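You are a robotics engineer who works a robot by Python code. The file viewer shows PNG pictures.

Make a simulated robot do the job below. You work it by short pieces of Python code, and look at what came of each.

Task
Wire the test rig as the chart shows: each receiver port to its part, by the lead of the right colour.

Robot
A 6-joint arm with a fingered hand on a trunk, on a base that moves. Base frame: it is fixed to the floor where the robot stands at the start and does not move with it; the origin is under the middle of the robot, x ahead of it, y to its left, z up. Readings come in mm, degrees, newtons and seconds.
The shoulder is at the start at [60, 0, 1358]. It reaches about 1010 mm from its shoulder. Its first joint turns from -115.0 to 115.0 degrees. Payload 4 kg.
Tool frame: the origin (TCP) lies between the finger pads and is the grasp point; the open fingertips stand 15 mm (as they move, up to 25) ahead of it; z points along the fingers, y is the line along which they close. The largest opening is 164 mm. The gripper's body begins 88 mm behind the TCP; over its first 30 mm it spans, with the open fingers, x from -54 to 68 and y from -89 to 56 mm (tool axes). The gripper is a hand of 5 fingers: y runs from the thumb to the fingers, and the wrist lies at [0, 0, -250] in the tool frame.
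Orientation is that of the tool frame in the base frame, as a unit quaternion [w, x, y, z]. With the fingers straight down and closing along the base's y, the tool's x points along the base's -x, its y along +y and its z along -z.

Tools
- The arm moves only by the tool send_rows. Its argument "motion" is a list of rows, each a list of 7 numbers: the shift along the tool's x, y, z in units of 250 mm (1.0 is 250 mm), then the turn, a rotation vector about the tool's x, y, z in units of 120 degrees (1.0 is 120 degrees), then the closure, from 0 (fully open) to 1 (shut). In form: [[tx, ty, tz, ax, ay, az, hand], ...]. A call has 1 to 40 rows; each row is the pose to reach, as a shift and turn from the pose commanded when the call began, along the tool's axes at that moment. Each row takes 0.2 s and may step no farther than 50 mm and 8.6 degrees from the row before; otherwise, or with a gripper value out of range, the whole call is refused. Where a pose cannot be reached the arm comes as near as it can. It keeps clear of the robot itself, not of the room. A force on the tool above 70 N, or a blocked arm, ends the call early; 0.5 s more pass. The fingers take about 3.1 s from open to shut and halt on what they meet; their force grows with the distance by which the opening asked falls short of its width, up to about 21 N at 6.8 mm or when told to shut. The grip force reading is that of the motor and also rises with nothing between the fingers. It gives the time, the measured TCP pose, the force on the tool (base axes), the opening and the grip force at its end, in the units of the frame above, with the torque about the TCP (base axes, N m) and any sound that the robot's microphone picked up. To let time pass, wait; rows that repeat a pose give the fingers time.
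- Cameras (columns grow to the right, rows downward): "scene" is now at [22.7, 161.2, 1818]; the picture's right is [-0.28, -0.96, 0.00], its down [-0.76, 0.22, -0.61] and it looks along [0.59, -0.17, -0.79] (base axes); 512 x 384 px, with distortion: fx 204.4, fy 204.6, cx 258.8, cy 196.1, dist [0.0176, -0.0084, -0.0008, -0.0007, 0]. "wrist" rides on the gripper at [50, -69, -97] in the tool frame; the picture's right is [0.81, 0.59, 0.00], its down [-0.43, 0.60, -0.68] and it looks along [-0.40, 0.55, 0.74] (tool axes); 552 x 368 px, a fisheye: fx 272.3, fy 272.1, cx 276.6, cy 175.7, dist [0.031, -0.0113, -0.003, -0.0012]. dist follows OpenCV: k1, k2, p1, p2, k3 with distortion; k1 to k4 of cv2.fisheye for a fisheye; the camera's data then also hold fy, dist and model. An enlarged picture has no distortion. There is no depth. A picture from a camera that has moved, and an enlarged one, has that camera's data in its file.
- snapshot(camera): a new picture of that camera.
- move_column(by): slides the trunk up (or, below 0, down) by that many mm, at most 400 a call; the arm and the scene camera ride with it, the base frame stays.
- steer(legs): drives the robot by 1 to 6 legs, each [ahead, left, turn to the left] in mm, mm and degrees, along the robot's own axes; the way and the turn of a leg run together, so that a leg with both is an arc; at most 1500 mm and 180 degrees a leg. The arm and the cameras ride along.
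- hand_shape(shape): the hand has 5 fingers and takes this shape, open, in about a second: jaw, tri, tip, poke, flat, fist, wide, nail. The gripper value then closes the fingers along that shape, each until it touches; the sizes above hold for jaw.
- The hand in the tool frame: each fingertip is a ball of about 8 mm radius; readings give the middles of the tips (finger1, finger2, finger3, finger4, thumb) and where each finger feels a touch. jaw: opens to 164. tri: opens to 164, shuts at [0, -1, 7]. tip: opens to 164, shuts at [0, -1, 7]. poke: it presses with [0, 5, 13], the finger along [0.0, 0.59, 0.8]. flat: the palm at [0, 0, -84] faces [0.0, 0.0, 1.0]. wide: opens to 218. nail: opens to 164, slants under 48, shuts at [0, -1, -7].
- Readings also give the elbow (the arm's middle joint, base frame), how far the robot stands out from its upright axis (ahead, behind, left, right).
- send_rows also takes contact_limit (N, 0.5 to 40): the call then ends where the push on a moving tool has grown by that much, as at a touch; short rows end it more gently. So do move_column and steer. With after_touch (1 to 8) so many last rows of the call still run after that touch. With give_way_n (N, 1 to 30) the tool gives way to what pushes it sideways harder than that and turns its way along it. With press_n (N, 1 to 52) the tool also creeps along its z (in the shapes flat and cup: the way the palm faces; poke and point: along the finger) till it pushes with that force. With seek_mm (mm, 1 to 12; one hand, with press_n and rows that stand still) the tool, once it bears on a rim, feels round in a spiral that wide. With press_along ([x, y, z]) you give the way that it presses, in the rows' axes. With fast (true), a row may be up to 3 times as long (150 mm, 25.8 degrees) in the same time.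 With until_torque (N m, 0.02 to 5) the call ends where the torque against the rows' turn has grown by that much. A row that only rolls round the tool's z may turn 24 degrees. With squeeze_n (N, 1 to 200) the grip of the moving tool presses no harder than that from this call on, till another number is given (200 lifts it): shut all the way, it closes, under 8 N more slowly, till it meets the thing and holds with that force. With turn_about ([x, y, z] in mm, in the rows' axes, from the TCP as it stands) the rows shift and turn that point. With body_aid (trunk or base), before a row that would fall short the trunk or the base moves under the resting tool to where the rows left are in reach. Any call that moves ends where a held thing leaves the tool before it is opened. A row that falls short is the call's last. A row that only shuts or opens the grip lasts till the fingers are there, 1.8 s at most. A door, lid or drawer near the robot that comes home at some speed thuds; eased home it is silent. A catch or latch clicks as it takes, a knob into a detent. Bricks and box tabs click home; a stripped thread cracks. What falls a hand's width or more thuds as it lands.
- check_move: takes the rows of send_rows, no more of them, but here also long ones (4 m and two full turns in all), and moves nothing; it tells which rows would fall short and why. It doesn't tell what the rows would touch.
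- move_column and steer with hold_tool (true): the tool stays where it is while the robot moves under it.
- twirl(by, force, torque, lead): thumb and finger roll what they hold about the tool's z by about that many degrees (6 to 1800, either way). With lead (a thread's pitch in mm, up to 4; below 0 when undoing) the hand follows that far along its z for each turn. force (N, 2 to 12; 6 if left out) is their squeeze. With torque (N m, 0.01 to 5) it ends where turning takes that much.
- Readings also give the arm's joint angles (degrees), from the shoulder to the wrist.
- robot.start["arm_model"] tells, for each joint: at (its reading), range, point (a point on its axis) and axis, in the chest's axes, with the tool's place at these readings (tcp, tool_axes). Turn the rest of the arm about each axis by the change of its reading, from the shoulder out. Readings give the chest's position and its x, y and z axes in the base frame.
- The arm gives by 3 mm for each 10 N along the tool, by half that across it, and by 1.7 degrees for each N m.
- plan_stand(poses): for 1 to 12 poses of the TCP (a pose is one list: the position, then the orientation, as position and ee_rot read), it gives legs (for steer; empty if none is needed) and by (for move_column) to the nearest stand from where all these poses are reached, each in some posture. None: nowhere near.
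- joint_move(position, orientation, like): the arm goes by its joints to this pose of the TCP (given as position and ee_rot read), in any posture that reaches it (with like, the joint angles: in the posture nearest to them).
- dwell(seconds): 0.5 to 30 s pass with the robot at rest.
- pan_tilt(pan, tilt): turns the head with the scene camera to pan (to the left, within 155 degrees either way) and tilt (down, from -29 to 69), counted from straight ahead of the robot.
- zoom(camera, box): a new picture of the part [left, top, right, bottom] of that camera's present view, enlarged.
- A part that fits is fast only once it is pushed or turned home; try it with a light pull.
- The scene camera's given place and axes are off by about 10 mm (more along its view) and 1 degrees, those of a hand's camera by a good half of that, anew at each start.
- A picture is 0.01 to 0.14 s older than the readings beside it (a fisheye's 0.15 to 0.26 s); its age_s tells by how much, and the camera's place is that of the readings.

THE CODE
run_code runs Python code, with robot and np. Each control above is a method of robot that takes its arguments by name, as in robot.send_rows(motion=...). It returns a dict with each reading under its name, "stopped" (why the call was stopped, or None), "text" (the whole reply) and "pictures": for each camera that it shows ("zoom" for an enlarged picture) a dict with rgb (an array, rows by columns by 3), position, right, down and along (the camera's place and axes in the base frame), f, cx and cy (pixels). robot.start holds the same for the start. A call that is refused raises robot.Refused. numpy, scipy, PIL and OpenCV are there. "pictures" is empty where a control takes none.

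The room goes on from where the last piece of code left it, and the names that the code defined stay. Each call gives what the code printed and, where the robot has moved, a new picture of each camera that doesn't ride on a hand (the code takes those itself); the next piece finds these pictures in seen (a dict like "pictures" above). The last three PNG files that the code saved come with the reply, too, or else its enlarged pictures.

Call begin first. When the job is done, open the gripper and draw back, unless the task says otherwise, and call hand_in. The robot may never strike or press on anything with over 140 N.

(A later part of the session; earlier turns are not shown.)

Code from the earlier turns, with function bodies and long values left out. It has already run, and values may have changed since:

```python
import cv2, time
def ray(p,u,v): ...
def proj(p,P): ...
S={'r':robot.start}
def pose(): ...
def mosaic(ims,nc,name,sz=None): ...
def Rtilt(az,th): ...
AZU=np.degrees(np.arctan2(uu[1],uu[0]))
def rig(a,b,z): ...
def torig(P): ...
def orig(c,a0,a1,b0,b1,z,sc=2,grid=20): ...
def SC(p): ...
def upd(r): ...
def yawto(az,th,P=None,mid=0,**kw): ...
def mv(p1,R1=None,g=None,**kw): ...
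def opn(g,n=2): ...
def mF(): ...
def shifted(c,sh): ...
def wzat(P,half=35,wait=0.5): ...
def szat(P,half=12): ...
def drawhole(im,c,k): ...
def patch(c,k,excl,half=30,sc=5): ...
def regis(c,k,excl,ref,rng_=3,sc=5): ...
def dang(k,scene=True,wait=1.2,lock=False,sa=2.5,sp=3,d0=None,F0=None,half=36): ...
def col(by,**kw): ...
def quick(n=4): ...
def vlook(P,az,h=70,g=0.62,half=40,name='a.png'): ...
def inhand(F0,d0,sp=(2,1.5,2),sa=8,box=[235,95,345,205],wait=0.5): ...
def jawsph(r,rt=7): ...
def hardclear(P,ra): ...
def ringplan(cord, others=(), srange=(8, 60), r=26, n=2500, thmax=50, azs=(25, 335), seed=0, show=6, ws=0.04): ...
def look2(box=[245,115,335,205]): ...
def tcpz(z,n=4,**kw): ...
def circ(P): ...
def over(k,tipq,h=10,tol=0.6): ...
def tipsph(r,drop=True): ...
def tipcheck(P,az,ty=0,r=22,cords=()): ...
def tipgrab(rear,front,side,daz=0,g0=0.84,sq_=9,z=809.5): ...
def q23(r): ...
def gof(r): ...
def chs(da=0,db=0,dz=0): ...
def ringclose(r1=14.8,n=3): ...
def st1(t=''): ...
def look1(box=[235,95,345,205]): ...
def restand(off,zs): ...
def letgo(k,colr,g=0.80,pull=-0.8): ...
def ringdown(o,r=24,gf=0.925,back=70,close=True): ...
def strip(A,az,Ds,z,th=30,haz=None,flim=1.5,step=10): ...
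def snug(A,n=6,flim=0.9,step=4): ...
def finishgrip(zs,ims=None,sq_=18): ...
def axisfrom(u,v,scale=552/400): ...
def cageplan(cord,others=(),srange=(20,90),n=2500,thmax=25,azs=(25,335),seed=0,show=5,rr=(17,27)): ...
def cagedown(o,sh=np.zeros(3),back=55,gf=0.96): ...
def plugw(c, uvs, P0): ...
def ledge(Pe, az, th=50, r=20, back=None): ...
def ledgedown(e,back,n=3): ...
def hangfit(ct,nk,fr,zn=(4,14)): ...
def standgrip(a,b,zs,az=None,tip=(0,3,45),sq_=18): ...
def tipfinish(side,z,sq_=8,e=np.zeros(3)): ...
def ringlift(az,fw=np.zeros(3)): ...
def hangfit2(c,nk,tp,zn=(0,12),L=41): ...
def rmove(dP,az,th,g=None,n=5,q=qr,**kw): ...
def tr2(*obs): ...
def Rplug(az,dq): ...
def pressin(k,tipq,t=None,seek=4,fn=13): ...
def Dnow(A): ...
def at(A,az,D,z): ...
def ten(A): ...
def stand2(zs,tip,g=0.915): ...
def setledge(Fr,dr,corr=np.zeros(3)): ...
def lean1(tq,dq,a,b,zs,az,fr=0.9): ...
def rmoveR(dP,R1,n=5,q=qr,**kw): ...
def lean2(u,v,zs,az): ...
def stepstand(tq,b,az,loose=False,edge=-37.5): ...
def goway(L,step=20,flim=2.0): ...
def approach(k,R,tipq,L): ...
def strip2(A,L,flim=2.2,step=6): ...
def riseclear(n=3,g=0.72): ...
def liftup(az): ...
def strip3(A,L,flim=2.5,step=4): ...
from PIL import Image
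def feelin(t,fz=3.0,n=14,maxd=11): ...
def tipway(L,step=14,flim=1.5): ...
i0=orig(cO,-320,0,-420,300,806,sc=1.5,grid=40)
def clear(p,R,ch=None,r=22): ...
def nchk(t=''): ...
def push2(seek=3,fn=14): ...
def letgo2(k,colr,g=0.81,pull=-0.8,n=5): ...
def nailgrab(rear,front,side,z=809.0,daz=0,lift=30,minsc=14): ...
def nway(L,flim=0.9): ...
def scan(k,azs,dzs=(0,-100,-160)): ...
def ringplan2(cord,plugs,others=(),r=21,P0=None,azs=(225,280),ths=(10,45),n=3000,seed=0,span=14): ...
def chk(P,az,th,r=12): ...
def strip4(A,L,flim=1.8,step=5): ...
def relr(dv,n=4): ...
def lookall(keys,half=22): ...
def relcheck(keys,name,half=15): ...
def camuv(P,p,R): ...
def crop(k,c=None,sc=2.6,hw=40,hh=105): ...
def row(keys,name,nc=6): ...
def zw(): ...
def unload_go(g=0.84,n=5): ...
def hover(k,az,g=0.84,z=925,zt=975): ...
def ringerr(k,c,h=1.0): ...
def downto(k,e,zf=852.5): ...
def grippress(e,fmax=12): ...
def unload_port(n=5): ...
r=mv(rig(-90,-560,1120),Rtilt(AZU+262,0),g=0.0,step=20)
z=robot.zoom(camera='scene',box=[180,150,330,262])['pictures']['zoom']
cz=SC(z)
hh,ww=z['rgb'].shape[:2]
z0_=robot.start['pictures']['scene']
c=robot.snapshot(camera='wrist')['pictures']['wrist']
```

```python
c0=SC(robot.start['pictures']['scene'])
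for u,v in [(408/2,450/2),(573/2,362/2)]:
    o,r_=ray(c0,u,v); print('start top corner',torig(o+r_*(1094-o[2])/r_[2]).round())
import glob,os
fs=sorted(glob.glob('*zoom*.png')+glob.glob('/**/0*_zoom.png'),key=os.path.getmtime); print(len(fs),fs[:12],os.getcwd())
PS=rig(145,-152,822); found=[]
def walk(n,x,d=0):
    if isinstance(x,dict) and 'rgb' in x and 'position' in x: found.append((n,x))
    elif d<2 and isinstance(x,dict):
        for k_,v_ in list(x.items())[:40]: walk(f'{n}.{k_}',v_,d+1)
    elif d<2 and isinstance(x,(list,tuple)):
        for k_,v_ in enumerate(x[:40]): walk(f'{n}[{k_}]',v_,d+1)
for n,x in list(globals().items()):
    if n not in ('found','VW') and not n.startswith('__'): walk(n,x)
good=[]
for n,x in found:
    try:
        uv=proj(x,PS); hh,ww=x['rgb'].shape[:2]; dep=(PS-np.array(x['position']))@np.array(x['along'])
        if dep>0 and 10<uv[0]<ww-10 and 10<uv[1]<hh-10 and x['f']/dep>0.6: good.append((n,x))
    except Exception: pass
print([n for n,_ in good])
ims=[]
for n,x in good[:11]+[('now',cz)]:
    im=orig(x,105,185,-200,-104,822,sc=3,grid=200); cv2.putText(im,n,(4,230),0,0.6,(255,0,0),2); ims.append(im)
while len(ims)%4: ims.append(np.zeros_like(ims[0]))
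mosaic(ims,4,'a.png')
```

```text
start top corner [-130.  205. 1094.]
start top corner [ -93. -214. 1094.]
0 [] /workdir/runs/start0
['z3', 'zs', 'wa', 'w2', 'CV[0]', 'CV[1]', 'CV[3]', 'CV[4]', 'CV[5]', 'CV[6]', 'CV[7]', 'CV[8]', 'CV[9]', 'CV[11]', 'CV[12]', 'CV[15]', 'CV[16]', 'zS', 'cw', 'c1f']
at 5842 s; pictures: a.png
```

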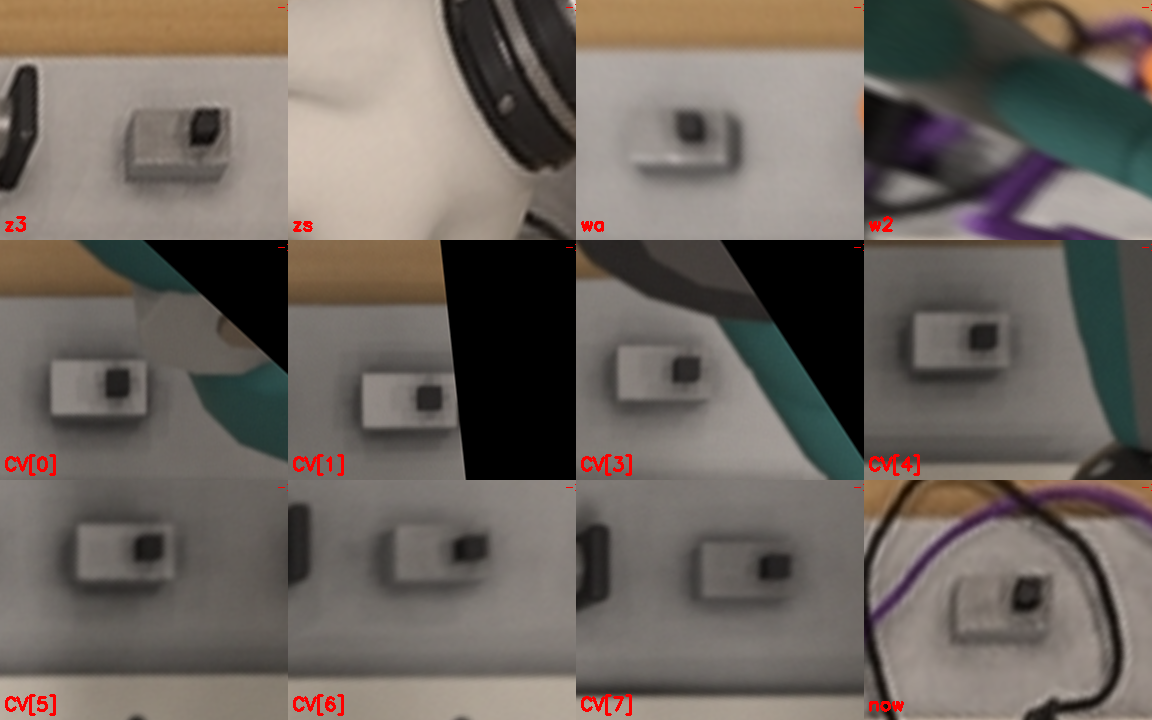

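Request:
hand_in()

```text
Handed in.
```

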